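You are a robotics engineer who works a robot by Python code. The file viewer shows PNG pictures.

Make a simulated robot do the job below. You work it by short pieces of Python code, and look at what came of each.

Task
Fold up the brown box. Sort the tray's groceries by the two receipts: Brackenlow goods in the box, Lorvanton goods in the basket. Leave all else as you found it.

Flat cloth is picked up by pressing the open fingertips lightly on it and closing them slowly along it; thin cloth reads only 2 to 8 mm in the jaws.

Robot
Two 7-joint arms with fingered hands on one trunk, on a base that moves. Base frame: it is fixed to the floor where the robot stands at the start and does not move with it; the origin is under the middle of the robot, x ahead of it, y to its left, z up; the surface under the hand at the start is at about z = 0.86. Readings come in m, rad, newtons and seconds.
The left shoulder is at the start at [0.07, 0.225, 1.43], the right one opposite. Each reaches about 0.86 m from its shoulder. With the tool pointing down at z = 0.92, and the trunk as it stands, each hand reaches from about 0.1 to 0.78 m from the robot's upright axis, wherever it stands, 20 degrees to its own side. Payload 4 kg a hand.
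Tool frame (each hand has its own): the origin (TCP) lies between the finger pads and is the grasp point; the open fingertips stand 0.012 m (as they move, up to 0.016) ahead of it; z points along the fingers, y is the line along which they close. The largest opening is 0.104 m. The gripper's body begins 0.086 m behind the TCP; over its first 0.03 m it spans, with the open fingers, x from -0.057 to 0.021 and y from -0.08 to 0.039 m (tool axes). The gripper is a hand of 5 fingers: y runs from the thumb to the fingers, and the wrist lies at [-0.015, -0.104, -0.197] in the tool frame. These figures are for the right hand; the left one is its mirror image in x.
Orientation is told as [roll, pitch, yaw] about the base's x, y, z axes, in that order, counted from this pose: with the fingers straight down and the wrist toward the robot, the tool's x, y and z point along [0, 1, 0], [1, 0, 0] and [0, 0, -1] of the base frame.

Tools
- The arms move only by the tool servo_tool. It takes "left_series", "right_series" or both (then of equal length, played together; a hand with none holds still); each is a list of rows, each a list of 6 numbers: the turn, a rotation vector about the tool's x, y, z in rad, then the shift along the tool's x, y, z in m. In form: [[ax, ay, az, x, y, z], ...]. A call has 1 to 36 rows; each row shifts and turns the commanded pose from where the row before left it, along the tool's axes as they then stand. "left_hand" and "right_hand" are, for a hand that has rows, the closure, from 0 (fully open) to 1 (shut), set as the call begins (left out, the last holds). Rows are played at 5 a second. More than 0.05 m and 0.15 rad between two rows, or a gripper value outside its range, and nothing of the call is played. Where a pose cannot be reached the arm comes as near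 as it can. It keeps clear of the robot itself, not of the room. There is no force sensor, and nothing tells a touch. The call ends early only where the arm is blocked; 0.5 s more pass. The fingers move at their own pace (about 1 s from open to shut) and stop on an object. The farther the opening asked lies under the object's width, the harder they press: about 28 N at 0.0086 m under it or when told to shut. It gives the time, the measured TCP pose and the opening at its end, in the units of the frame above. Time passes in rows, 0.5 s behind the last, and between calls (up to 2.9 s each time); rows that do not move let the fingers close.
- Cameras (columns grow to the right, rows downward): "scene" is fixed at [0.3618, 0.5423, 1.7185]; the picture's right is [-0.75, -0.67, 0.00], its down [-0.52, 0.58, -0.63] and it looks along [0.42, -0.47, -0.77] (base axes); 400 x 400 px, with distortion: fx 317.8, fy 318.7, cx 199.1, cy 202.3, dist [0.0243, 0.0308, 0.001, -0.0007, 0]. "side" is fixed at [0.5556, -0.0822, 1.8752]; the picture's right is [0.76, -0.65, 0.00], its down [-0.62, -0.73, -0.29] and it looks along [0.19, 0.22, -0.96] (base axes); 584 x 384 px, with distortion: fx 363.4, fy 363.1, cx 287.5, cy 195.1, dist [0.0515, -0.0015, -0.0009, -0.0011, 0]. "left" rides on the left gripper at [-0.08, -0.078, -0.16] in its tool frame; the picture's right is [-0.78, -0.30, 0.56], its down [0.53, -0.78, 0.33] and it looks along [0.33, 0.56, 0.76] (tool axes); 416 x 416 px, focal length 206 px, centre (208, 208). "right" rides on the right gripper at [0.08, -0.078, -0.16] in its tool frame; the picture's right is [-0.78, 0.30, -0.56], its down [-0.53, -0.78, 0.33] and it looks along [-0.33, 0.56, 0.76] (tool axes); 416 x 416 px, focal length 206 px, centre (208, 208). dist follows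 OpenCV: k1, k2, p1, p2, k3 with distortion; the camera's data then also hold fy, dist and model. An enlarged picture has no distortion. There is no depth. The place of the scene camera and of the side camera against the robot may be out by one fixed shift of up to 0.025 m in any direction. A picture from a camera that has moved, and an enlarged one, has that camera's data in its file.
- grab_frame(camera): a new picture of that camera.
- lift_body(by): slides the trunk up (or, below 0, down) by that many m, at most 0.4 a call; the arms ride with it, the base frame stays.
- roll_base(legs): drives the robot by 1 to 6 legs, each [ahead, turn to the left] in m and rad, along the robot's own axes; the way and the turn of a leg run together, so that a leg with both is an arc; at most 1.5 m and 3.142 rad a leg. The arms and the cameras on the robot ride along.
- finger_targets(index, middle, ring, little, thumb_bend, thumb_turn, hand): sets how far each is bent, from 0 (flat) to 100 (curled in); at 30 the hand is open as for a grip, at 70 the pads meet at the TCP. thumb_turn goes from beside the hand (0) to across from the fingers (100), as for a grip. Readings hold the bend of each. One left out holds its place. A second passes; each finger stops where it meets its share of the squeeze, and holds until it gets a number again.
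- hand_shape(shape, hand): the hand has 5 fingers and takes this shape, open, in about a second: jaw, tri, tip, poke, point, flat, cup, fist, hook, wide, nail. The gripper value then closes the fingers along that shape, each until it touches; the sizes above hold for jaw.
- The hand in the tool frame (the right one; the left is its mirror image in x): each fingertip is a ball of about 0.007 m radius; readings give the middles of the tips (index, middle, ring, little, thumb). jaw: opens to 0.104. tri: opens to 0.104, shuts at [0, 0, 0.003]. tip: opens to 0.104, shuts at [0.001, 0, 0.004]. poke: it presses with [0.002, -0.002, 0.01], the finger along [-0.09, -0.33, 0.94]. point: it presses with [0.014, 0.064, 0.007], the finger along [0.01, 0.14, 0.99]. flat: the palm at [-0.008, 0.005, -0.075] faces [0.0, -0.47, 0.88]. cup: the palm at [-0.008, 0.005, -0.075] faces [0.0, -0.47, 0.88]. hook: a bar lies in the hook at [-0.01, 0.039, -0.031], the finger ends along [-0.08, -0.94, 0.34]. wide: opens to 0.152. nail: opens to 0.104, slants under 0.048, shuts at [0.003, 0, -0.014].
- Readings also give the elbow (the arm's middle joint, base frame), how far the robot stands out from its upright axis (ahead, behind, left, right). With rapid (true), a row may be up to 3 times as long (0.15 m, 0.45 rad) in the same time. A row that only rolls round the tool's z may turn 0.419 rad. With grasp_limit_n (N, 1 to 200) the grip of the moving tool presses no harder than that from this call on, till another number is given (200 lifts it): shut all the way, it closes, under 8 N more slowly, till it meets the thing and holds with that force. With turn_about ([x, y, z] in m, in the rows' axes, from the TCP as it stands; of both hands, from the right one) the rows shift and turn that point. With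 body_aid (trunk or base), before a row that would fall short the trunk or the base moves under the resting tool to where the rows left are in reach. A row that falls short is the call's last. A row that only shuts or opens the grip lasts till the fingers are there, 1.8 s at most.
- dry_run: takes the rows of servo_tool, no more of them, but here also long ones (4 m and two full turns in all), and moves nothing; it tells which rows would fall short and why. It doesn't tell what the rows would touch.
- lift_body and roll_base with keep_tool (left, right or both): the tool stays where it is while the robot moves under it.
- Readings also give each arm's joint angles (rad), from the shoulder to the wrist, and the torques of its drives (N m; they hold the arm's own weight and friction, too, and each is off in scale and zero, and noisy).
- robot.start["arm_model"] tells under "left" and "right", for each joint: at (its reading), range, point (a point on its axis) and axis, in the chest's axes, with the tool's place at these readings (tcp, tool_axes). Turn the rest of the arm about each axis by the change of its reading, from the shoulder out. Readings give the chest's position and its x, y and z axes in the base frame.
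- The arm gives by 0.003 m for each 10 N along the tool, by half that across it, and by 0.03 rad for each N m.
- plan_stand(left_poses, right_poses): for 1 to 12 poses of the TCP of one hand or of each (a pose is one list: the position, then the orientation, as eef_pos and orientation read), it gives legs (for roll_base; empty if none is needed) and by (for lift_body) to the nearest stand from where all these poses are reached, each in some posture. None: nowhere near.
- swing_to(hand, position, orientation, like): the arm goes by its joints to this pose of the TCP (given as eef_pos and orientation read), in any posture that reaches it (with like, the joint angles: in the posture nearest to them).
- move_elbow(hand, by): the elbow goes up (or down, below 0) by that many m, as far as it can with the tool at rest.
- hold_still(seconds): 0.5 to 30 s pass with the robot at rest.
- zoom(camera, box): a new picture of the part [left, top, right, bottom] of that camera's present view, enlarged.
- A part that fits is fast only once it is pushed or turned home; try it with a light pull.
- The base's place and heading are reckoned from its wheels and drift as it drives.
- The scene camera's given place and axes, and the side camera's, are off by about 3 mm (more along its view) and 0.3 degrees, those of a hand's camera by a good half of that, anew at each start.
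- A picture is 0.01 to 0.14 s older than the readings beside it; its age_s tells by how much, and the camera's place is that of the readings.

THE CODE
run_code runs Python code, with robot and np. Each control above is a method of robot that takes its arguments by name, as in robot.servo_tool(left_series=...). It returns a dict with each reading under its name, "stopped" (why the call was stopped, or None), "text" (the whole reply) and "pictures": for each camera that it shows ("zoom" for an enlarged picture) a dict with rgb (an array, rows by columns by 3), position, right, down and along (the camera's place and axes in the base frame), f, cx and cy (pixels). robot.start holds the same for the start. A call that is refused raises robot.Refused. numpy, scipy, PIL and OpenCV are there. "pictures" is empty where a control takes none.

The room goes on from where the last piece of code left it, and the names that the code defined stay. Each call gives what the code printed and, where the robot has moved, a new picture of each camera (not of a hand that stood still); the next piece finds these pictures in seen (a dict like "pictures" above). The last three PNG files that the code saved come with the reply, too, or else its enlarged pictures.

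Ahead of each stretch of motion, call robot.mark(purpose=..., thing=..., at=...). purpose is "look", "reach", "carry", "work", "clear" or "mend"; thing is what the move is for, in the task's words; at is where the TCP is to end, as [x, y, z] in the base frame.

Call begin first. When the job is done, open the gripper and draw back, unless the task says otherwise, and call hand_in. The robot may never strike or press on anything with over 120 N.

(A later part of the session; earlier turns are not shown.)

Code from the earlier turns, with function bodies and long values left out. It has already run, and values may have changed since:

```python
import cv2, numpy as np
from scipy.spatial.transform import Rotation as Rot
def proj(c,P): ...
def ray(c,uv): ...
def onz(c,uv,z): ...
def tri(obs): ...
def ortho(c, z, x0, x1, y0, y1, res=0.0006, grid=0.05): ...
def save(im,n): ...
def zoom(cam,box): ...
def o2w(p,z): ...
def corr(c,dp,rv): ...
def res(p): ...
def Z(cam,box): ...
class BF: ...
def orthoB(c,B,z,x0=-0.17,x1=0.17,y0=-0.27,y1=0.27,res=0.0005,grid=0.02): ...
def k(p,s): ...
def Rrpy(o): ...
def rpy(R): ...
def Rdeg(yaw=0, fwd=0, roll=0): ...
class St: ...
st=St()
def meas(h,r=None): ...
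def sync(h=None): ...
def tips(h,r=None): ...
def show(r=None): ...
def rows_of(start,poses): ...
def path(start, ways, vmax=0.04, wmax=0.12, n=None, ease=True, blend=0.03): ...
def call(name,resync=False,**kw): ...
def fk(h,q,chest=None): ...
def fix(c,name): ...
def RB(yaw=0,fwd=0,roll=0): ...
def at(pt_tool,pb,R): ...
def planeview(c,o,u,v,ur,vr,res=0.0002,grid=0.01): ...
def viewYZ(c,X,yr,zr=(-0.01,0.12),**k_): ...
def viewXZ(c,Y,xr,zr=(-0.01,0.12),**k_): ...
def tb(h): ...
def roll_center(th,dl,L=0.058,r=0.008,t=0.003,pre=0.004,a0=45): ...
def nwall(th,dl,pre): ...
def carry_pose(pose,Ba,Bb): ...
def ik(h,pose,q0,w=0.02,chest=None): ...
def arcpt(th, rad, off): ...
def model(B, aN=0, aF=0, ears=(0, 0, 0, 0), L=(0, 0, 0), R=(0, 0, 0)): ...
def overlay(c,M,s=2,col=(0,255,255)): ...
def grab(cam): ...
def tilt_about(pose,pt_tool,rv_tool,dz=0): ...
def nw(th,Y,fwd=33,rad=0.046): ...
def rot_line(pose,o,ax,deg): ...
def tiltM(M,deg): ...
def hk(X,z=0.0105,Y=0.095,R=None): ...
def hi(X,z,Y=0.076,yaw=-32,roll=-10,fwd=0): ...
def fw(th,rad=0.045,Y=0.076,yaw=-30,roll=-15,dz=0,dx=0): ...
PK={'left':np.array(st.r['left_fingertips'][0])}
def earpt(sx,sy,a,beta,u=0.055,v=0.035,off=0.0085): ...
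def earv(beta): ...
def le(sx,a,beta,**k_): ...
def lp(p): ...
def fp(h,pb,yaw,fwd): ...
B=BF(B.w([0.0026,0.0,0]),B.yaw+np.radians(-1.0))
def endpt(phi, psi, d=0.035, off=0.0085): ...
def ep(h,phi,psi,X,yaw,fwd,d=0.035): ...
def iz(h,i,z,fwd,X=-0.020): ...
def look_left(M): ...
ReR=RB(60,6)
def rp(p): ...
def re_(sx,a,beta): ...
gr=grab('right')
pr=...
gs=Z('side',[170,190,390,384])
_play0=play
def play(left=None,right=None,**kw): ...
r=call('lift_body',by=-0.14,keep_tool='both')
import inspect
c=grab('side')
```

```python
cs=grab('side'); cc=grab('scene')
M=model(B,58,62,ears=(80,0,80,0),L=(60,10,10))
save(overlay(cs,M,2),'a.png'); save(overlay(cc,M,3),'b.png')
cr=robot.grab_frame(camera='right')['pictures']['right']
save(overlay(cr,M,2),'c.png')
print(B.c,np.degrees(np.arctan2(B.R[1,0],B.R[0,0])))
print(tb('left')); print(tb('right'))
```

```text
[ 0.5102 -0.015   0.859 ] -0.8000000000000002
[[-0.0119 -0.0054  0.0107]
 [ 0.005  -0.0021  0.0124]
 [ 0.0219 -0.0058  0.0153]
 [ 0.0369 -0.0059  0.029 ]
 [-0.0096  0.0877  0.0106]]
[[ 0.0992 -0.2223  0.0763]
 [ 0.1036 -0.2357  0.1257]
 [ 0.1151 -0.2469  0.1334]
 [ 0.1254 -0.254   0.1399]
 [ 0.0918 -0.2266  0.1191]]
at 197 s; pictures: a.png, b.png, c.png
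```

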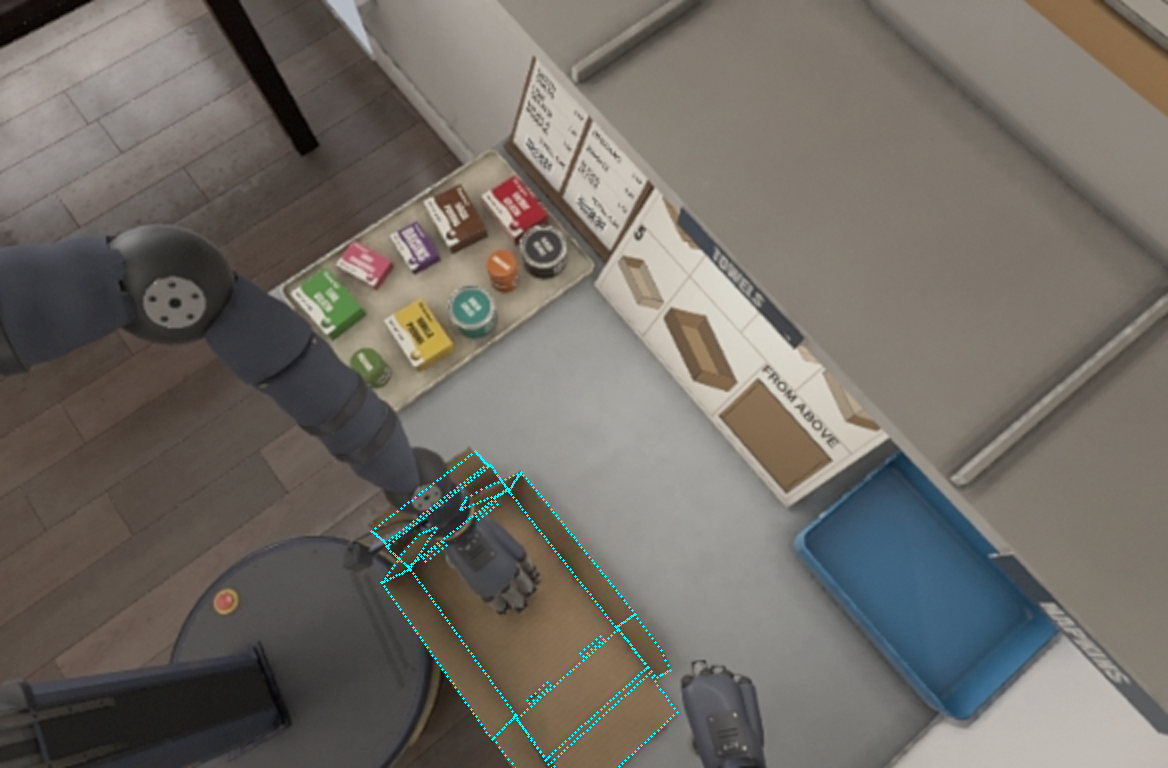

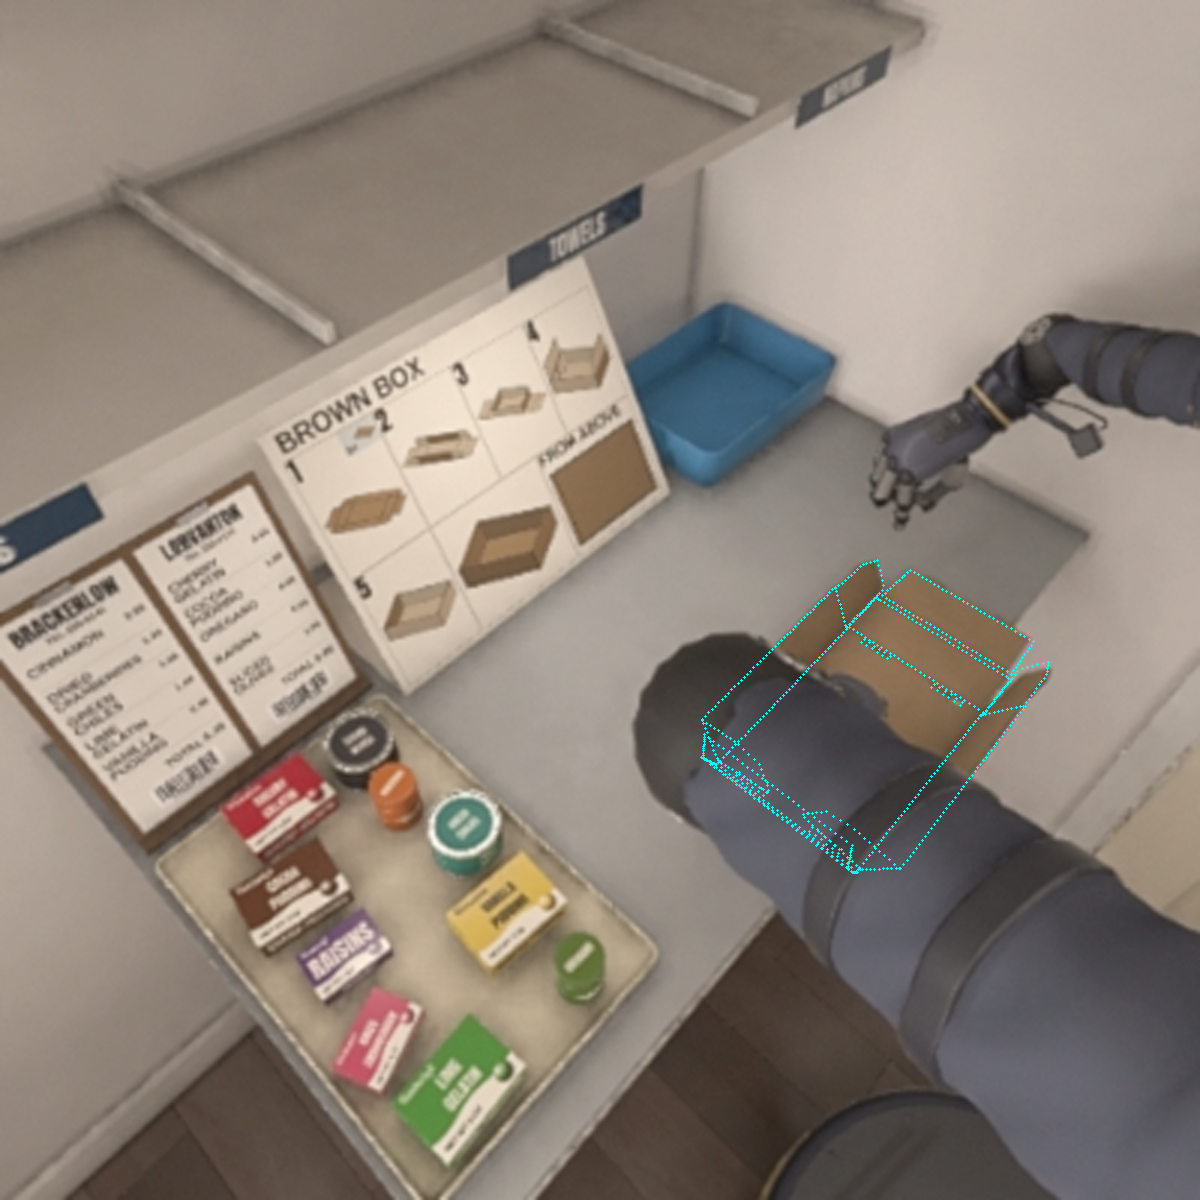

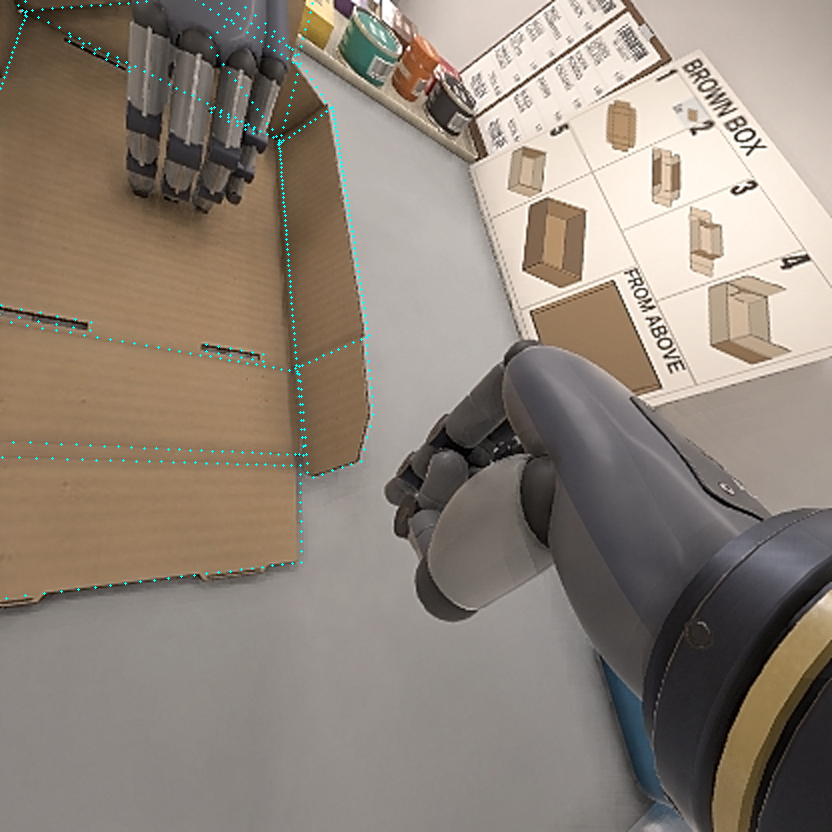

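```python
cp=np.array(st.r['chest position']); cR=np.array(st.r['chest axes']).T
qL=st.r['left_joint angles']; qR=st.r['right_joint angles']
for dz in (0,-0.08,-0.12,-0.16):
    ch=(cp+[0,0,dz],cR)
    q,e=ik('left',st.cmd['left'],qL,chest=ch); print(dz,'L',np.round(q,2),round(e,4),np.round(fk('left',q,ch)[2][3],3))
    q0=np.array(qR); q0[3]=0.6
    for sx,a,b in((1,62,-25),(1,62,40),(1,62,106),(1,62,158),(-1,58,-25),(-1,58,158)):
        q,e=ik('right',re_(sx,a,b),q0,chest=ch); P=fk('right',q,ch)[2]; print('   R',sx,b,np.round(q,2),round(e,4),'elb',np.round(P[3],3),'wr',np.round(P[5],3))
for b in (-30,-25,-20,-8,16,40,64,86,106,124,140,151,158): print(b,np.round(earpt(1,-1,62,b,v=0.031),4),np.round(earpt(-1,-1,58,b,v=0.031),4))
```

```text
0 L [ 1.25 -0.05 -2.5   1.09 -0.03  0.07  1.64] 0.0 [0.467 0.312 1.31 ]
   R 1 -25 [ 0.91  0.25 -0.45  0.13  1.45 -1.05 -1.9 ] 0.1958 elb [ 0.329 -0.165  1.244] wr [ 0.56  -0.281  1.072]
   R 1 40 [ 0.65  0.44 -0.47  0.7   1.45 -1.16 -1.59] 0.0003 elb [ 0.251 -0.21   1.198] wr [ 0.528 -0.298  1.089]
   R 1 106 [ 0.48  0.49 -0.48  1.08  1.37 -1.11 -1.34] 0.0005 elb [ 0.205 -0.214  1.173] wr [ 0.505 -0.243  1.101]
   R 1 158 [ 0.53  0.39 -0.52  0.99  1.32 -1.07 -1.32] 0.0005 elb [ 0.23  -0.186  1.17 ] wr [ 0.53  -0.202  1.089]
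   R -1 -25 [-0.06  0.71 -0.24  1.42  1.52 -1.04 -1.5 ] 0.0006 elb [ 0.047 -0.249  1.174] wr [ 0.332 -0.294  1.058]
   R -1 158 [ 0.04  0.58 -0.35  1.58  1.26 -1.04 -1.17] 0.0006 elb [ 0.08 -0.22  1.15] wr [ 0.384 -0.2    1.09 ]
-0.08 L [ 1.51 -0.04 -2.53  1.38  0.04  0.    1.7 ] 0.0001 [0.488 0.315 1.311]
   R 1 -25 [ 0.85  0.38 -0.5   0.52  1.42 -1.22 -1.58] 0.0002 elb [ 0.302 -0.199  1.157] wr [ 0.581 -0.297  1.061]
   R 1 40 [ 0.61  0.57 -0.46  1.04  1.43 -1.25 -1.32] 0.0005 elb [ 0.225 -0.241  1.126] wr [ 0.528 -0.298  1.089]
   R 1 106 [ 0.49  0.58 -0.45  1.33  1.35 -1.22 -1.12] 0.0005 elb [ 0.195 -0.239  1.108] wr [ 0.506 -0.243  1.101]
   R 1 158 [ 0.53  0.47 -0.49  1.26  1.28 -1.18 -1.09] 0.0006 elb [ 0.219 -0.212  1.1  ] wr [ 0.53  -0.202  1.089]
   R -1 -25 [-0.14  0.72 -0.04  1.68  1.43 -1.21 -1.3 ] 0.0006 elb [ 0.027 -0.251  1.099] wr [ 0.332 -0.294  1.058]
   R -1 158 [ 0.03  0.62 -0.23  1.81  1.22 -1.21 -0.99] 0.0007 elb [ 0.075 -0.23   1.077] wr [ 0.384 -0.2    1.09 ]
-0.12 L [ 1.63 -0.03 -2.54  1.48  0.07 -0.    1.74] 0.0002 [0.49  0.316 1.311]
   R 1 -25 [ 0.81  0.45 -0.5   0.74  1.41 -1.27 -1.42] 0.0003 elb [ 0.285 -0.217  1.114] wr [ 0.581 -0.297  1.061]
   R 1 40 [ 0.62  0.61 -0.45  1.16  1.44 -1.3  -1.22] 0.0005 elb [ 0.221 -0.253  1.095] wr [ 0.528 -0.298  1.089]
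   R 1 106 [ 0.51  0.61 -0.43  1.42  1.36 -1.27 -1.02] 0.0006 elb [ 0.196 -0.249  1.077] wr [ 0.506 -0.243  1.101]
   R 1 158 [ 0.55  0.51 -0.48  1.36  1.27 -1.25 -1.  ] 0.0006 elb [ 0.22  -0.222  1.068] wr [ 0.53  -0.202  1.089]
   R -1 -25 [-0.15  0.68  0.08  1.78  1.38 -1.35 -1.22] 0.0006 elb [ 0.026 -0.242  1.052] wr [ 0.332 -0.294  1.058]
   R -1 158 [ 0.05  0.63 -0.19  1.9   1.23 -1.29 -0.9 ] 0.0007 elb [ 0.079 -0.235  1.041] wr [ 0.384 -0.2    1.09 ]
-0.16 L [ 1.75 -0.03 -2.54  1.57  0.1   0.    1.77] 0.0002 [0.487 0.317 1.31 ]
   R 1 -25 [ 0.82  0.49 -0.49  0.88  1.4  -1.32 -1.31] 0.0004 elb [ 0.278 -0.23   1.079] wr [ 0.581 -0.297  1.061]
   R 1 40 [ 0.65  0.65 -0.44  1.24  1.44 -1.35 -1.13] 0.0005 elb [ 0.22  -0.263  1.065] wr [ 0.528 -0.298  1.089]
   R 1 106 [ 0.55  0.65 -0.42  1.5   1.38 -1.33 -0.94] 0.0006 elb [ 0.2   -0.259  1.049] wr [ 0.506 -0.243  1.101]
   R 1 158 [ 0.59  0.53 -0.46  1.44  1.28 -1.31 -0.91] 0.0006 elb [ 0.225 -0.231  1.037] wr [ 0.53  -0.202  1.089]
   R -1 -25 [-0.13  0.65  0.17  1.87  1.37 -1.47 -1.14] 0.0006 elb [ 0.031 -0.237  1.007] wr [ 0.332 -0.294  1.058]
   R -1 158 [ 0.09  0.65 -0.15  1.98  1.25 -1.37 -0.81] 0.0007 elb [ 0.088 -0.243  1.006] wr [ 0.384 -0.2    1.09 ]
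-30 [ 0.1273 -0.1584  0.0125] [-0.128  -0.1584  0.0093]
-25 [ 0.1239 -0.1613  0.0143] [-0.1247 -0.1613  0.0114]
-20 [ 0.1202 -0.1638  0.0163] [-0.1212 -0.1638  0.0136]
-8 [ 0.1107 -0.1683  0.0213] [-0.1121 -0.1683  0.0193]
16 [ 0.0904 -0.1702  0.0322] [-0.0925 -0.1702  0.0315]
40 [ 0.0711 -0.1626  0.0424] [-0.074  -0.1626  0.0431]
64 [ 0.0562 -0.1468  0.0503] [-0.0597 -0.1468  0.052 ]
86 [ 0.0486 -0.1273  0.0544] [-0.0524 -0.1273  0.0565]
106 [ 0.0478 -0.108   0.0548] [-0.0516 -0.108   0.057 ]
124 [ 0.0521 -0.0913  0.0525] [-0.0557 -0.0913  0.0545]
140 [ 0.0596 -0.0783  0.0485] [-0.0629 -0.0783  0.05  ]
151 [ 0.0664 -0.071   0.0449] [-0.0695 -0.071   0.0459]
158 [ 0.0714 -0.0672  0.0422] [-0.0743 -0.0672  0.0429]
at 197 s; pictures: none, as the robot has not moved
```

```python
tgt=re_(1,62,-25)
robot.mark(purpose='reach',thing='brown box, far right ear',at=[float(x) for x in tgt[0]])
p,R=st.cmd['right']
play(right=[(p+[0.002,0.026,0.003],R)],quiet=True)
r=call('lift_body',by=-0.12,keep_tool='both'); print(r['text'])
for h in('left','right'): print(h,np.round(meas(h)[0]-st.cmd[h][0],4))
print(tb('left')); print(tb('right'))
```

```text
t: 200.0
left_eef_pos: [0.5026, 0.0265, 0.8737]
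left_orientation: [0.006, -0.004, -1.554]
left_opening: 0.0748
left_shape: jaw
left_bend: [40.0, 42.0, 40.0, 41.0, 42.0, 99.0]
left_fingertips: [[-0.0056, 0.0462, 0.0042], [0.0117, 0.0438, 0.003], [0.0282, 0.0478, -0.0003], [0.0432, 0.0485, -0.0139], [-0.0001, -0.0468, 0.0037]]
left_joint angles: [1.649, -0.005, -2.508, 1.511, 0.016, -0.012, 1.775]
left_joint torques: [5.03, -1.15, -3.23, 0.11, -0.25, 0.03, -0.27]
left_elbow: [0.4926, 0.3214, 1.3131]
right_eef_pos: [0.6088, -0.2143, 0.943]
right_orientation: [-0.004, -0.1, 1.038]
right_opening: 0.0
right_shape: poke
right_bend: [71.0, 93.0, 95.0, 96.0, 100.0, 100.0]
right_fingertips: [[0.0016, 0.0, 0.0029], [-0.0092, -0.0043, -0.0471], [-0.0248, -0.0075, -0.0551], [-0.0373, -0.0079, -0.0616], [0.0056, -0.003, -0.0405]]
right_joint angles: [0.787, 0.607, -0.478, 1.005, 1.463, -1.381, -1.267]
right_joint torques: [13.28, 6.98, 5.38, 5.11, 0.9, 0.24, -0.06]
right_elbow: [0.2555, -0.2598, 1.1187]
trunk travel left (down, up): [-0.8, 0.14]
robot x, y, heading: [0.0615, 0.1896, -0.193]
stands out: [0.677, 0.27, 0.308, 0.481]
chest position: [0.0595, 0.1924, 1.3052]
chest axes: [[0.9812, -0.1932, 0.0027], [0.1932, 0.9812, -0.0009], [-0.0024, 0.0014, 1.0]]
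left [ 0.0037 -0.0067  0.0127]
right [ 0.0008 -0.0019  0.0007]
[[-0.0124 -0.005   0.0107]
 [ 0.0049 -0.0021  0.0119]
 [ 0.0215 -0.0055  0.0154]
 [ 0.0364 -0.0057  0.0291]
 [-0.0097  0.0881  0.0108]]
[[ 0.1001 -0.1969  0.0811]
 [ 0.1047 -0.2102  0.1305]
 [ 0.1163 -0.2214  0.1382]
 [ 0.1266 -0.2285  0.1447]
 [ 0.0929 -0.2012  0.124 ]]
at 200 s; pictures: scene, right, side
```

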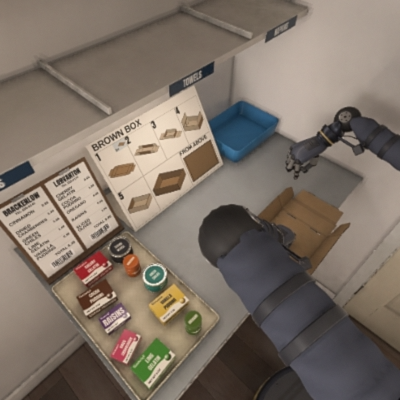

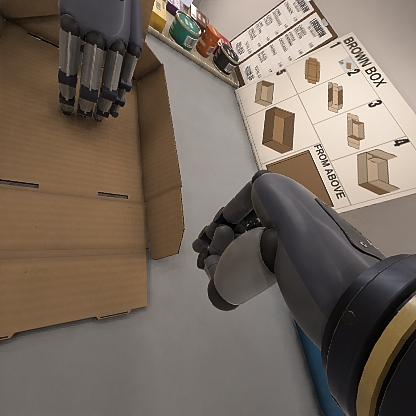

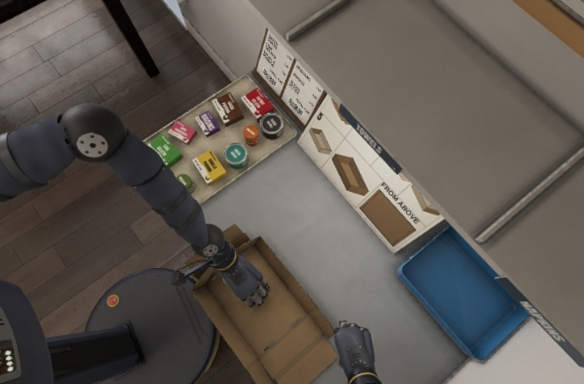

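```python
a=62
ap=path(st.cmd['right'],[rp([0.134,-0.172,0.066]),rp([0.128,-0.160,0.017])],vmax=0.035,blend=0.015)
sw=[re_(1,a,b) for b in(-8,16,40,64,86,106,124,140,151,158)]
play(right=ap+sw,dry=True)
```

```text
every row is in reach
right fingertips at the last pose, as now bent (base frame): [[0.579, -0.089, 0.902], [0.584, -0.102, 0.951], [0.595, -0.114, 0.959], [0.605, -0.122, 0.966], [0.572, -0.093, 0.945]]
at 200 s; pictures: scene, side
```

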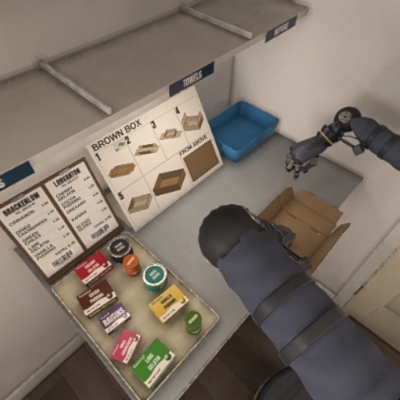

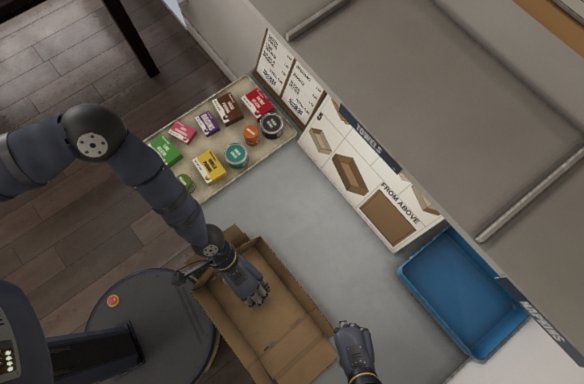

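```python
robot.mark(purpose='work',thing='brown box, far right ear',at=[float(x) for x in sw[-1][0]])
r=play(right=ap+sw)
print(tb('left')); print(tb('right'))
c=r['pictures']['right']; save(overlay(c,model(B,58,62,ears=(80,0,80,158),L=(60,10,10)),2),'a.png')
```

```text
t 203.5 stopped None base [0.0615, 0.1896, -0.193] chest z 1.3053
left [0.5026 0.0265 0.8737] [  0.3  -0.2 -89. ] err mm [ 3.7 -6.7 12.7] deg [-1.7 -0.4 -0.2] open 0.0748 bend [40.0, 42.0, 40.0, 41.0, 42.0, 99.0] elbow [0.4926, 0.3214, 1.3131]
right [ 0.5801 -0.0895  0.9055] [ 0.1 -6.  59.1] err mm [-0.3 -1.8  1.8] deg [ 0.   0.  -0.1] open 0.0 bend [71.0, 93.0, 95.0, 96.0, 100.0, 100.0] elbow [0.2242, -0.2332, 1.0744]
[[-0.0124 -0.005   0.0107]
 [ 0.0049 -0.0021  0.0119]
 [ 0.0215 -0.0055  0.0154]
 [ 0.0364 -0.0057  0.0291]
 [-0.0097  0.0881  0.0108]]
[[ 0.0697 -0.0711  0.0429]
 [ 0.0743 -0.0861  0.0929]
 [ 0.0858 -0.0974  0.1005]
 [ 0.0961 -0.1046  0.1069]
 [ 0.0625 -0.077   0.0865]]
Traceback (most recent call last):
  File "code81", line 4, in <module>
    c=r['pictures']['right']; save(overlay(c,model(B,58,62,ears=(80,0,80,158),L=(60,10,10)),2),'a.png')
      ~~~~~~~~~~~~~^^^^^^^^^
KeyError: 'right'
at 204 s; pictures: scene, right, side
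```

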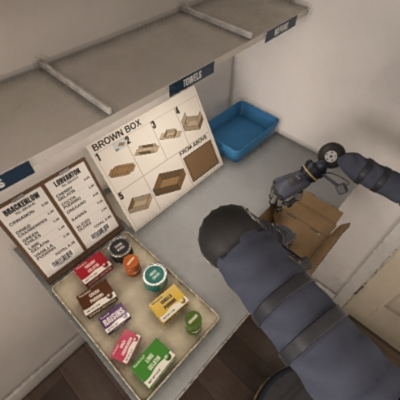

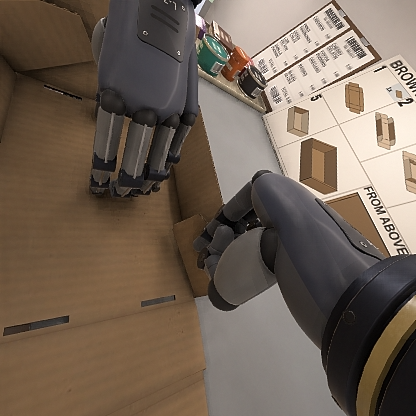

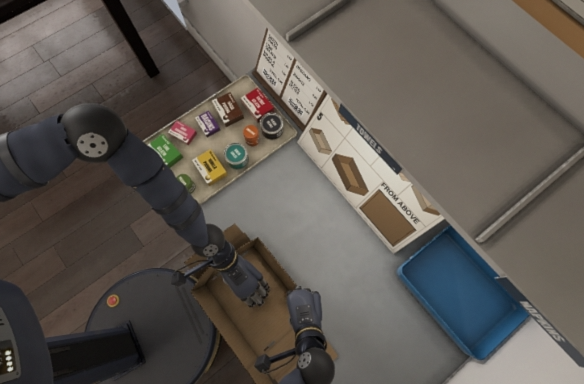

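```python
c=seen['right']; save(overlay(c,model(B,58,62,ears=(80,0,80,155),L=(60,10,10)),2),'a.png')
a=62
rel=[re_(1,a,b) for b in(146,124,100,76)]
# around to the near ear
ap=path(rel[-1],[rp([0.040,-0.165,0.066]),rp([-0.060,-0.185,0.085]),rp([-0.136,-0.172,0.066]),rp([-0.131,-0.160,0.016])],vmax=0.042,blend=0.025)
sw=[re_(-1,58,b) for b in(-8,16,40,64,86,106,124,140,151,158)]
for p,R in rel+ap: print(np.round(B.b(p+R@PK['right']),3))
print(len(rel+ap+sw))
play(right=rel+ap+sw,dry=True)
```

```text
[ 0.063 -0.074  0.047]
[ 0.052 -0.091  0.053]
[ 0.047 -0.114  0.055]
[ 0.051 -0.137  0.053]
[ 0.043 -0.154  0.061]
[ 0.012 -0.171  0.071]
[-0.027 -0.178  0.079]
[-0.066 -0.183  0.082]
[-0.105 -0.177  0.074]
[-0.132 -0.17   0.056]
[-0.132 -0.163  0.03 ]
[-0.131 -0.16   0.016]
22
every row is in reach
right fingertips at the last pose, as now bent (base frame): [[0.434, -0.086, 0.903], [0.438, -0.1, 0.952], [0.45, -0.112, 0.96], [0.459, -0.119, 0.967], [0.426, -0.091, 0.947]]
at 204 s; pictures: scene, side, a.png
```

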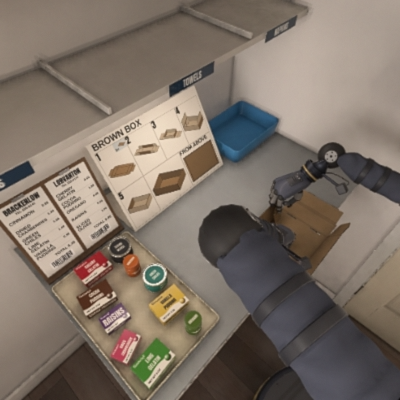

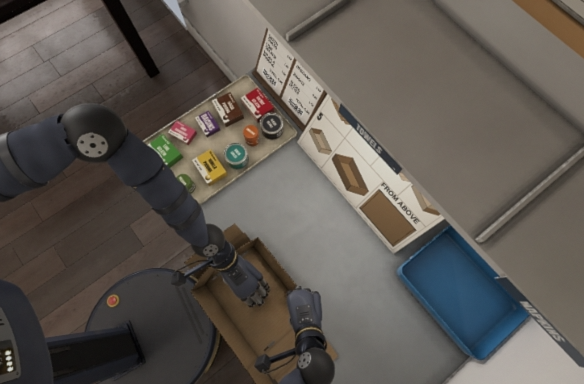

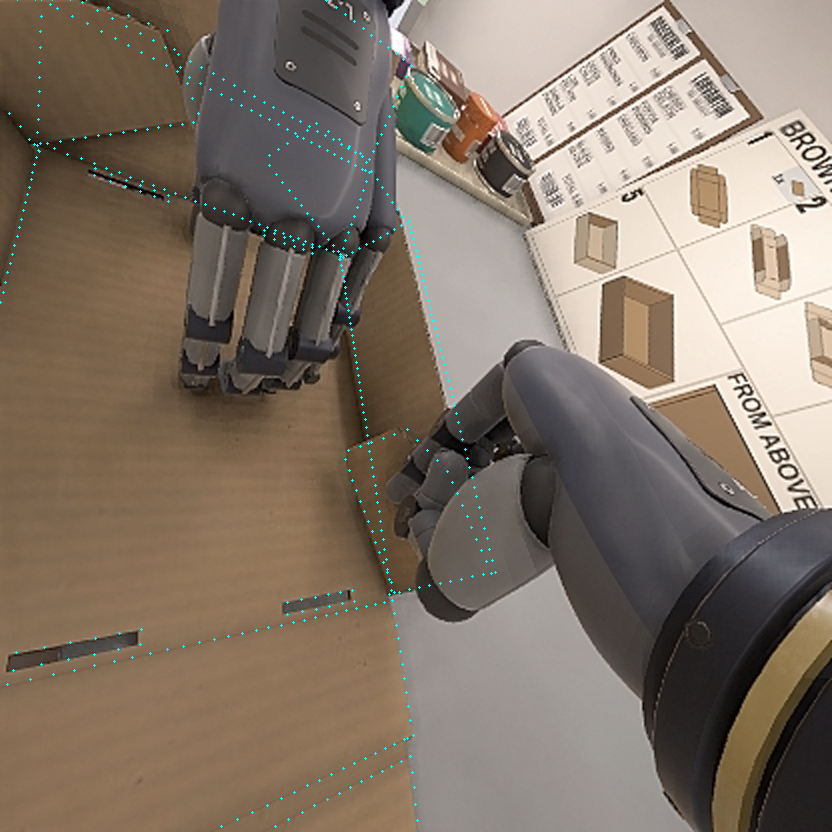

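```python
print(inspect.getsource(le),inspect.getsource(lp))
for k_,v in list(globals().items()):
    if k_.startswith('Re') and isinstance(v,np.ndarray): print(k_,np.round(np.degrees(Rot.from_matrix(v@Rdeg(0,0).T).as_euler('xyz')),1))
z=Z('scene',[250,140,350,240]); save(z['rgb'],'a.png')
z=robot.zoom(camera='right',box=[160,150,310,320])['pictures']['zoom']; save(z['rgb'],'b.png')
```

```text
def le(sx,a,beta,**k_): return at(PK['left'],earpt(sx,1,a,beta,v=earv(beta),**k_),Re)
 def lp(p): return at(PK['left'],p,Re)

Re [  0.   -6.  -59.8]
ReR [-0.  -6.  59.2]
at 204 s; pictures: a.png, b.png
```

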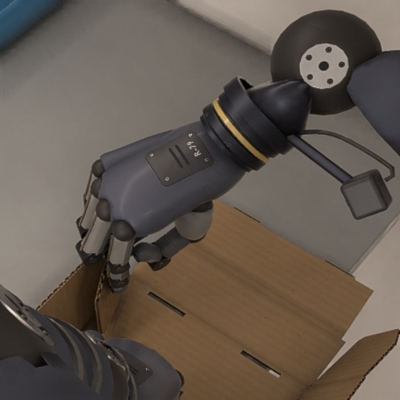

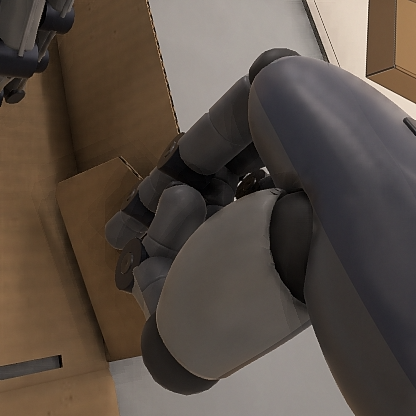

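```python
ap=path(rel[-1],[rp([0.040,-0.165,0.066]),rp([-0.060,-0.185,0.090]),rp([-0.138,-0.174,0.070]),rp([-0.133,-0.161,0.021])],vmax=0.042,blend=0.022)
sw=[rp(earpt(-1,-1,58,b,v=v)) for b,v in zip((-8,16,40,64,86,106,124,140,151,158),(0.038,0.036,0.034,0.032,0.031,0.031,0.031,0.031,0.031,0.031))]
robot.mark(purpose='work',thing='brown box, near right ear',at=[float(x) for x in sw[-1][0]])
r=play(right=rel+ap+sw)
print(tb('left')); print(tb('right'))
c=grab('right'); save(overlay(c,model(B,58,62,ears=(80,155,80,80),L=(60,10,10)),2),'a.png')
z=Z('scene',[250,150,370,270]); save(overlay(z,model(B,58,62,ears=(80,155,80,80),L=(60,10,10)),2),'b.png')
```

```text
t 209.3 stopped None base [0.0615, 0.1896, -0.193] chest z 1.3056
left [0.5026 0.0264 0.8736] [  0.3  -0.2 -89. ] err mm [ 3.7 -6.8 12.6] deg [-1.7 -0.4 -0.2] open 0.0748 bend [40.0, 42.0, 40.0, 41.0, 42.0, 99.0] elbow [0.4926, 0.3214, 1.3131]
right [ 0.4346 -0.0875  0.9056] [ 0.1 -6.  59.1] err mm [-0.2 -1.9  1.2] deg [ 0.   0.  -0.1] open 0.0 bend [71.0, 93.0, 95.0, 96.0, 100.0, 100.0] elbow [0.0852, -0.2881, 1.0839]
[[-0.0124 -0.0051  0.0106]
 [ 0.0049 -0.0022  0.0118]
 [ 0.0215 -0.0056  0.0153]
 [ 0.0364 -0.0058  0.029 ]
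 [-0.0097  0.088   0.0107]]
[[-0.0759 -0.0711  0.043 ]
 [-0.0712 -0.0862  0.093 ]
 [-0.0597 -0.0975  0.1006]
 [-0.0494 -0.1047  0.107 ]
 [-0.083  -0.077   0.0866]]
at 209 s; pictures: scene, right, side, a.png, b.png
```

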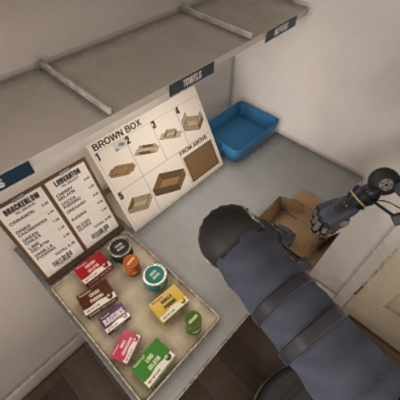

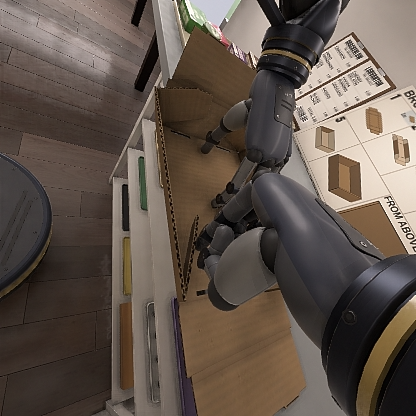

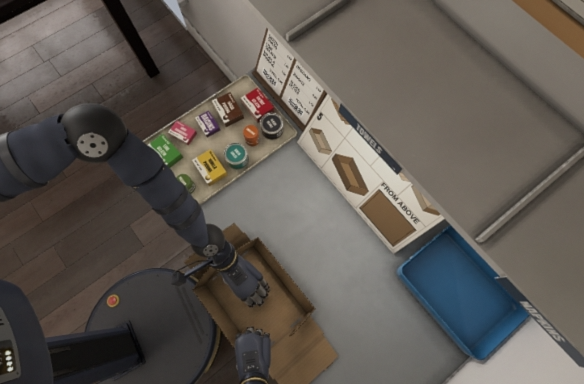

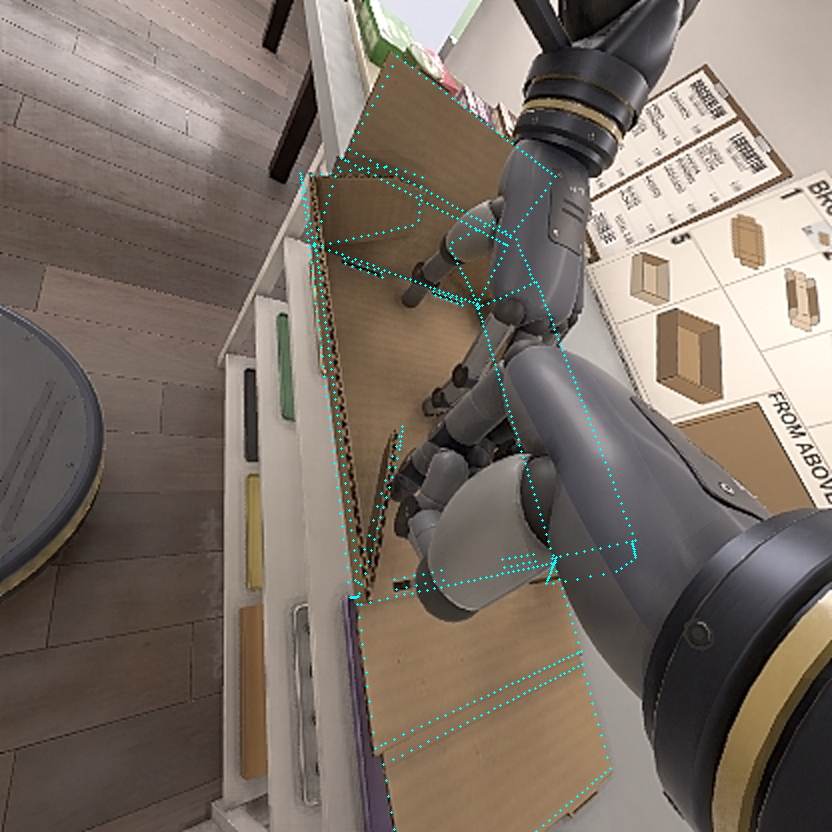

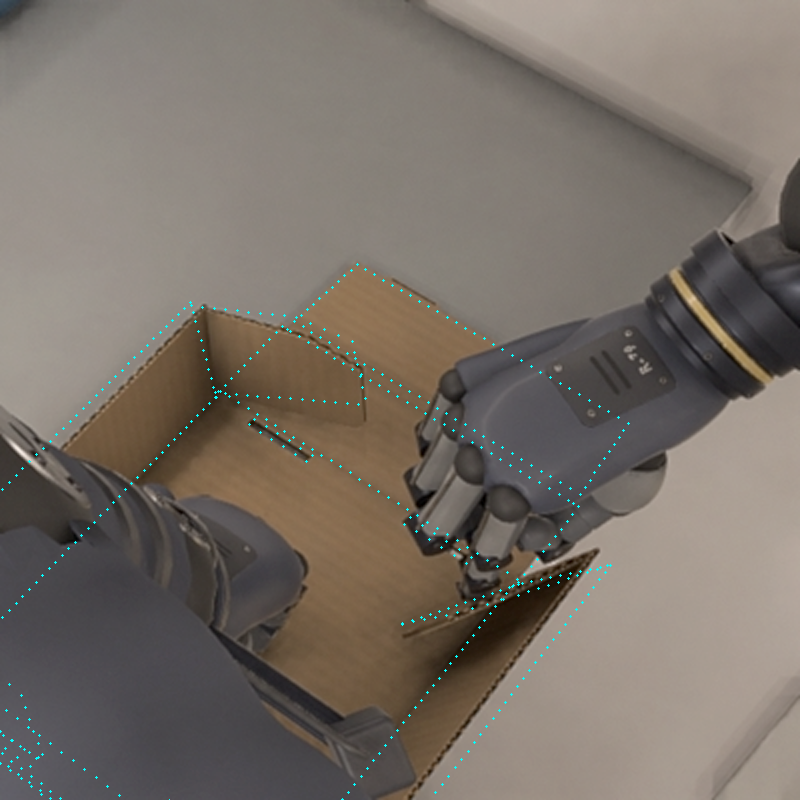

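```python
rel=[rp(earpt(-1,-1,64,b,v=0.031)) for b in(146,124,100,78)]
Rf=RB(90,21)
pre=(B.w([-0.018,-0.178,0.084]),Rf)
ap=path(rel[-1],[(B.w([-0.048,-0.160,0.072]),RB(70,11)),pre],vmax=0.035,blend=0.02)
dn=path(pre,[(B.w([-0.018,-0.170,0.008]),Rf)])
play(right=rel+ap+dn,dry=True)
q,e=ik('right',dn[-1],st.r['right_joint angles']); print(np.round(q,2),e,np.round(fk('right',q)[2],3))
```

```text
every row is in reach
right fingertips at the last pose, as now bent (base frame): [[0.488, -0.185, 0.865], [0.498, -0.208, 0.91], [0.514, -0.214, 0.916], [0.526, -0.217, 0.923], [0.483, -0.204, 0.905]]
[ 0.59  0.58 -0.37  0.87  1.65 -1.73 -1.89] 0.0010655634259187055 [[ 0.098  0.027  1.306]
 [ 0.084 -0.042  1.306]
 [ 0.119 -0.104  1.237]
 [ 0.219 -0.246  1.084]
 [ 0.305 -0.288  1.051]
 [ 0.502 -0.353  1.014]
 [ 0.503 -0.306  0.985]]
at 209 s; pictures: scene, side
```

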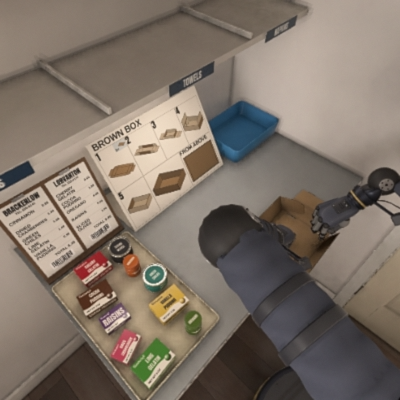

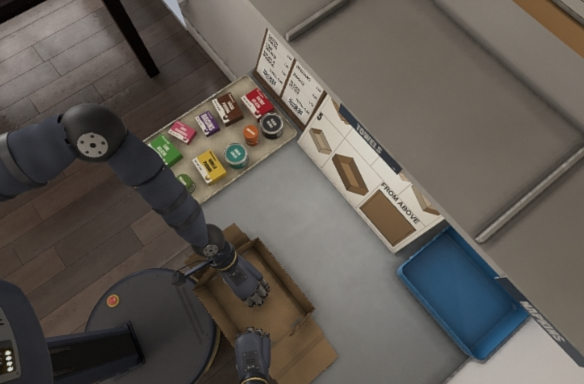

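```python
robot.mark(purpose='reach',thing='brown box, right ears',at=[float(x) for x in B.w([-0.018,-0.170,0.008])])
r=play(right=rel+ap)
r=call('hand_shape',shape='flat',hand='right'); print(r['right_fingertips'],r['right_bend'])
print(tb('right'))
c=grab('right'); save(overlay(c,model(B,66,68,ears=(80,82,80,82),L=(60,10,10)),2),'a.png')
z=Z('scene',[250,150,370,270]); save(overlay(z,model(B,66,68,ears=(80,82,80,82),L=(60,10,10)),2),'b.png')
z=Z('side',[190,220,370,384]); save(overlay(z,model(B,66,68,ears=(80,82,80,82),L=(60,10,10)),2),'c.png')
```

```text
t 211.9 stopped None base [0.0615, 0.1896, -0.193] chest z 1.3056
left [0.5026 0.0264 0.8736] [  0.3  -0.2 -89. ] err mm [ 3.7 -6.8 12.6] deg [-1.7 -0.4 -0.2] open 0.0749 bend [40.0, 42.0, 40.0, 41.0, 42.0, 99.0] elbow [0.4926, 0.3214, 1.3131]
right [ 0.4898 -0.1949  0.9439] [  0.  -21.4  89.4] err mm [ 0.1 -2.2  0.9] deg [ 0.4 -0.   0.2] open 0.0 bend [71.0, 93.0, 95.0, 96.0, 100.0, 100.0] elbow [0.2081, -0.2786, 1.1074]
[[0.0097, 0.0923, -0.0194], [-0.0109, 0.1041, -0.0165], [-0.0332, 0.0921, -0.019], [-0.0563, 0.0662, -0.0279], [0.0427, 0.055, -0.047]] [3.0, 2.0, 5.0, 16.0, 75.0, 12.0]
[[-0.028  -0.1015  0.1366]
 [-0.0074 -0.0894  0.1382]
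 [ 0.0149 -0.1015  0.1361]
 [ 0.0381 -0.1288  0.1349]
 [-0.0609 -0.1464  0.1488]]
at 213 s; pictures: scene, right, side, a.png, b.png, c.png
```

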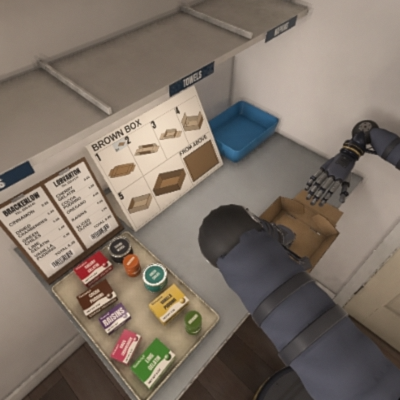

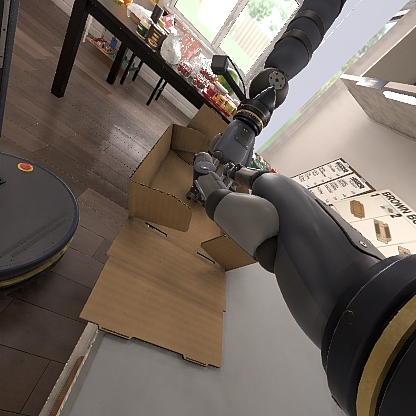

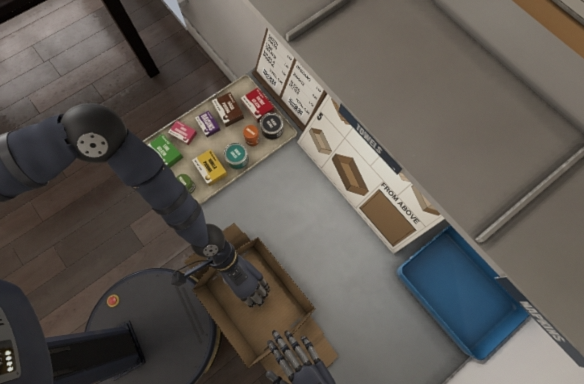

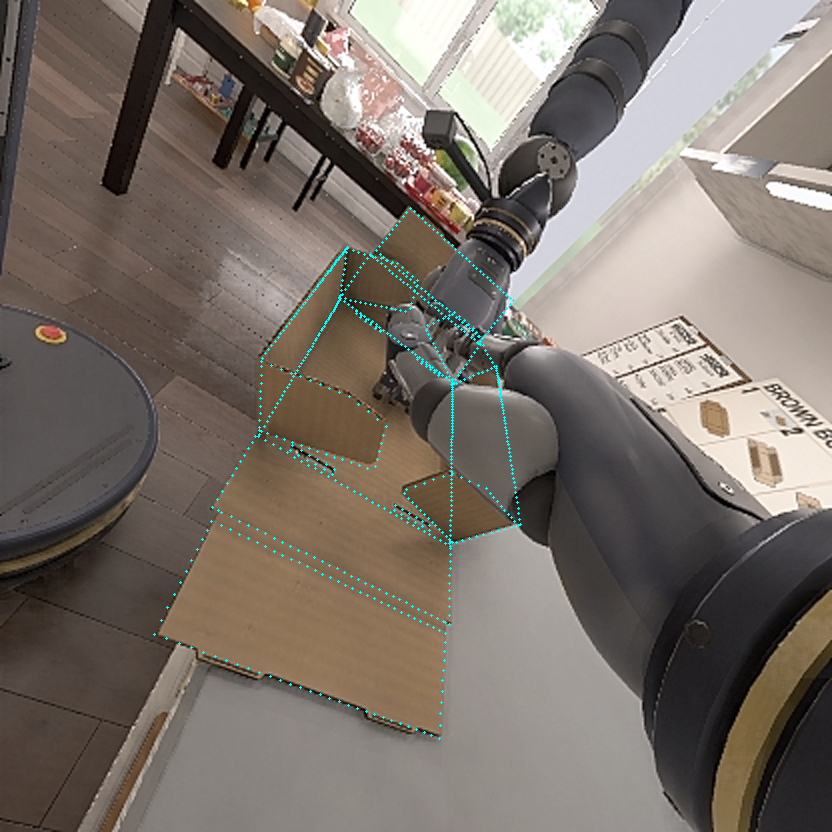

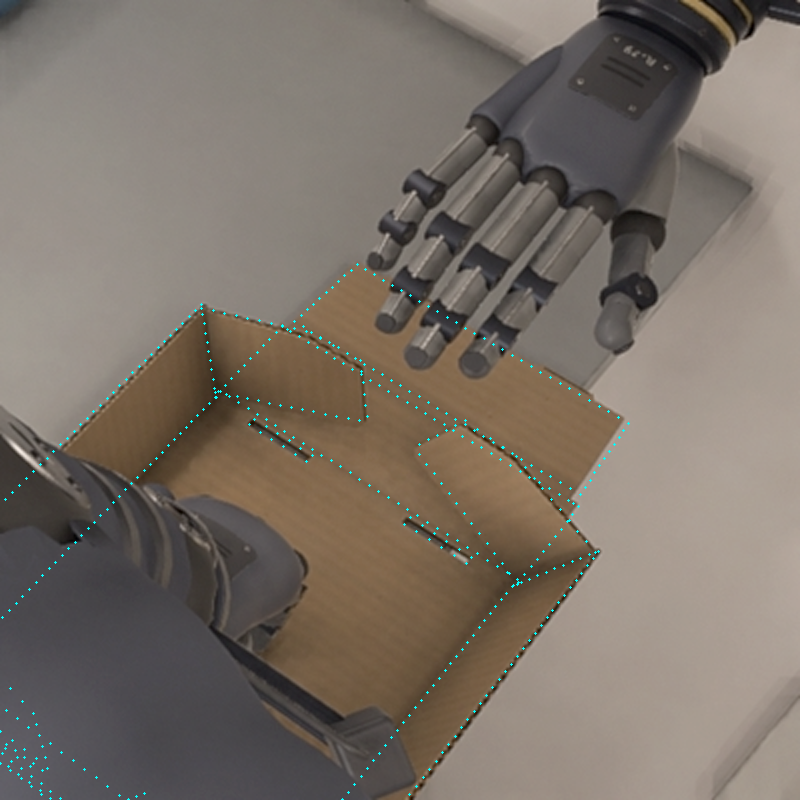

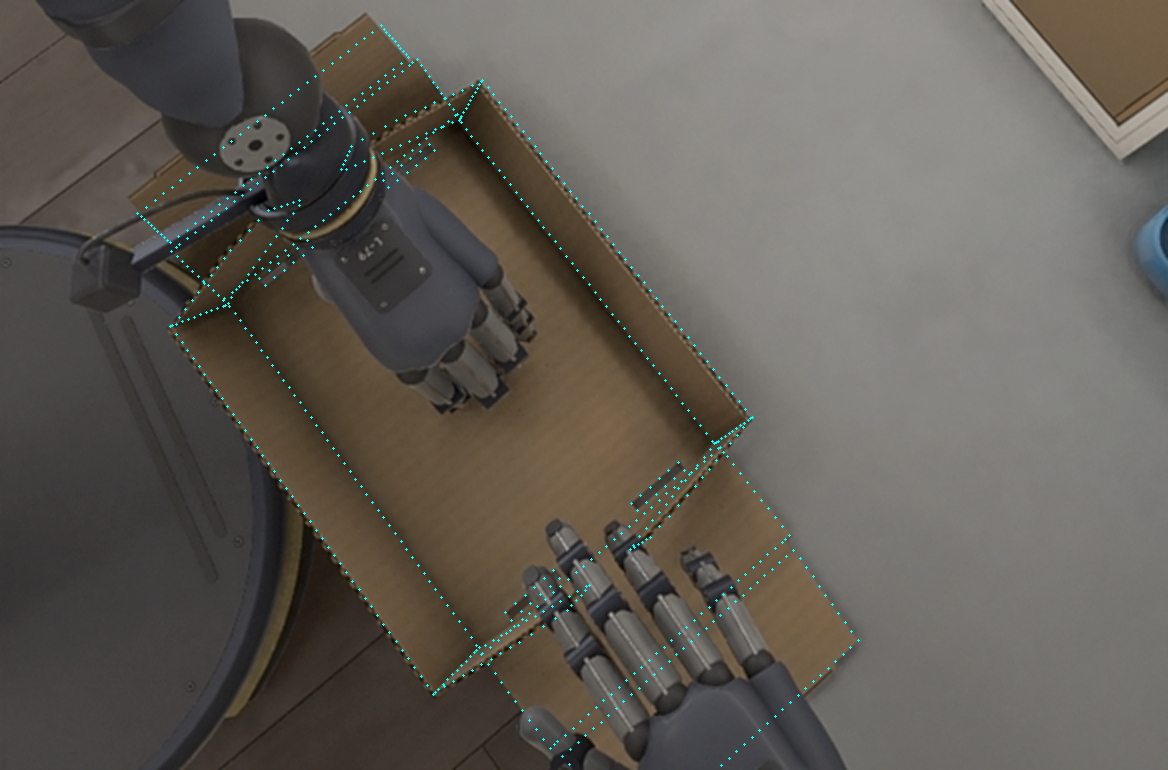

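```python
Rf2=B.R@Rot.from_euler('y',-3,degrees=True).as_matrix()@Rdeg(90,21)
FR=np.array(st.r['right_fingertips'])
def rpress(X,Y,z):  # X: middle between index and little, Y: little tip, z: index tip
    t=(FR@Rf2.T)@B.R   # tips relative to TCP, box axes
    return (B.w([X-(t[0,0]+t[3,0])/2+0.002,Y-t[3,1],z-t[0,2]]),Rf2)
ps=path(st.cmd['right'],[rpress(0,-0.101,0.084)],vmax=0.03)+[rpress(0,-0.099,0.074),rpress(0,-0.097,0.066),rpress(0,-0.095,0.059),rpress(0,-0.094,0.053)]
for p,R in ps: print(np.round(np.array([B.b(p+R@f) for f in FR[[0,3]]]),3).tolist())
robot.mark(purpose='work',thing='brown box, side walls',at=[float(x) for x in ps[-1][0]])
r=play(right=ps)
print(tb('right'))
MM=model(B,90,90,ears=(80,86,80,86),L=(57,10,10))
c=grab('right'); save(overlay(c,MM,2),'a.png')
z=Z('scene',[250,150,370,270]); save(overlay(z,MM,2),'b.png')
z=Z('side',[190,220,370,384]); save(overlay(z,MM,2),'c.png')
```

```text
[[-0.028, -0.094, 0.125], [0.038, -0.121, 0.125]]
[[-0.029, -0.085, 0.108], [0.037, -0.113, 0.108]]
[[-0.031, -0.077, 0.09], [0.035, -0.104, 0.092]]
[[-0.031, -0.074, 0.084], [0.035, -0.101, 0.086]]
[[-0.031, -0.072, 0.074], [0.035, -0.099, 0.076]]
[[-0.031, -0.07, 0.066], [0.035, -0.097, 0.068]]
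[[-0.031, -0.068, 0.059], [0.035, -0.095, 0.061]]
[[-0.031, -0.067, 0.053], [0.035, -0.094, 0.055]]
t 214.9 stopped None base [0.0615, 0.1896, -0.193] chest z 1.3056
left [0.5025 0.0264 0.8736] [  0.3  -0.2 -89. ] err mm [ 3.6 -6.8 12.6] deg [-1.7 -0.4 -0.2] open 0.0749 bend [40.0, 42.0, 40.0, 41.0, 42.0, 99.0] elbow [0.4926, 0.3214, 1.3131]
right [ 0.4916 -0.1639  0.864 ] [ -3.  -21.4  90.1] err mm [ 2.  -3.4  2.6] deg [ 0.4  0.2 -0.2] open 0.0958 bend [0.0, 0.0, 0.0, 0.0, 70.0, 0.0] elbow [0.2061, -0.2515, 1.0787]
[[-0.0312 -0.069   0.0622]
 [-0.0079 -0.0581  0.0616]
 [ 0.0134 -0.0668  0.0647]
 [ 0.035  -0.0924  0.0686]
 [-0.0579 -0.1128  0.0689]]
at 215 s; pictures: scene, right, side, a.png, b.png, c.png
```

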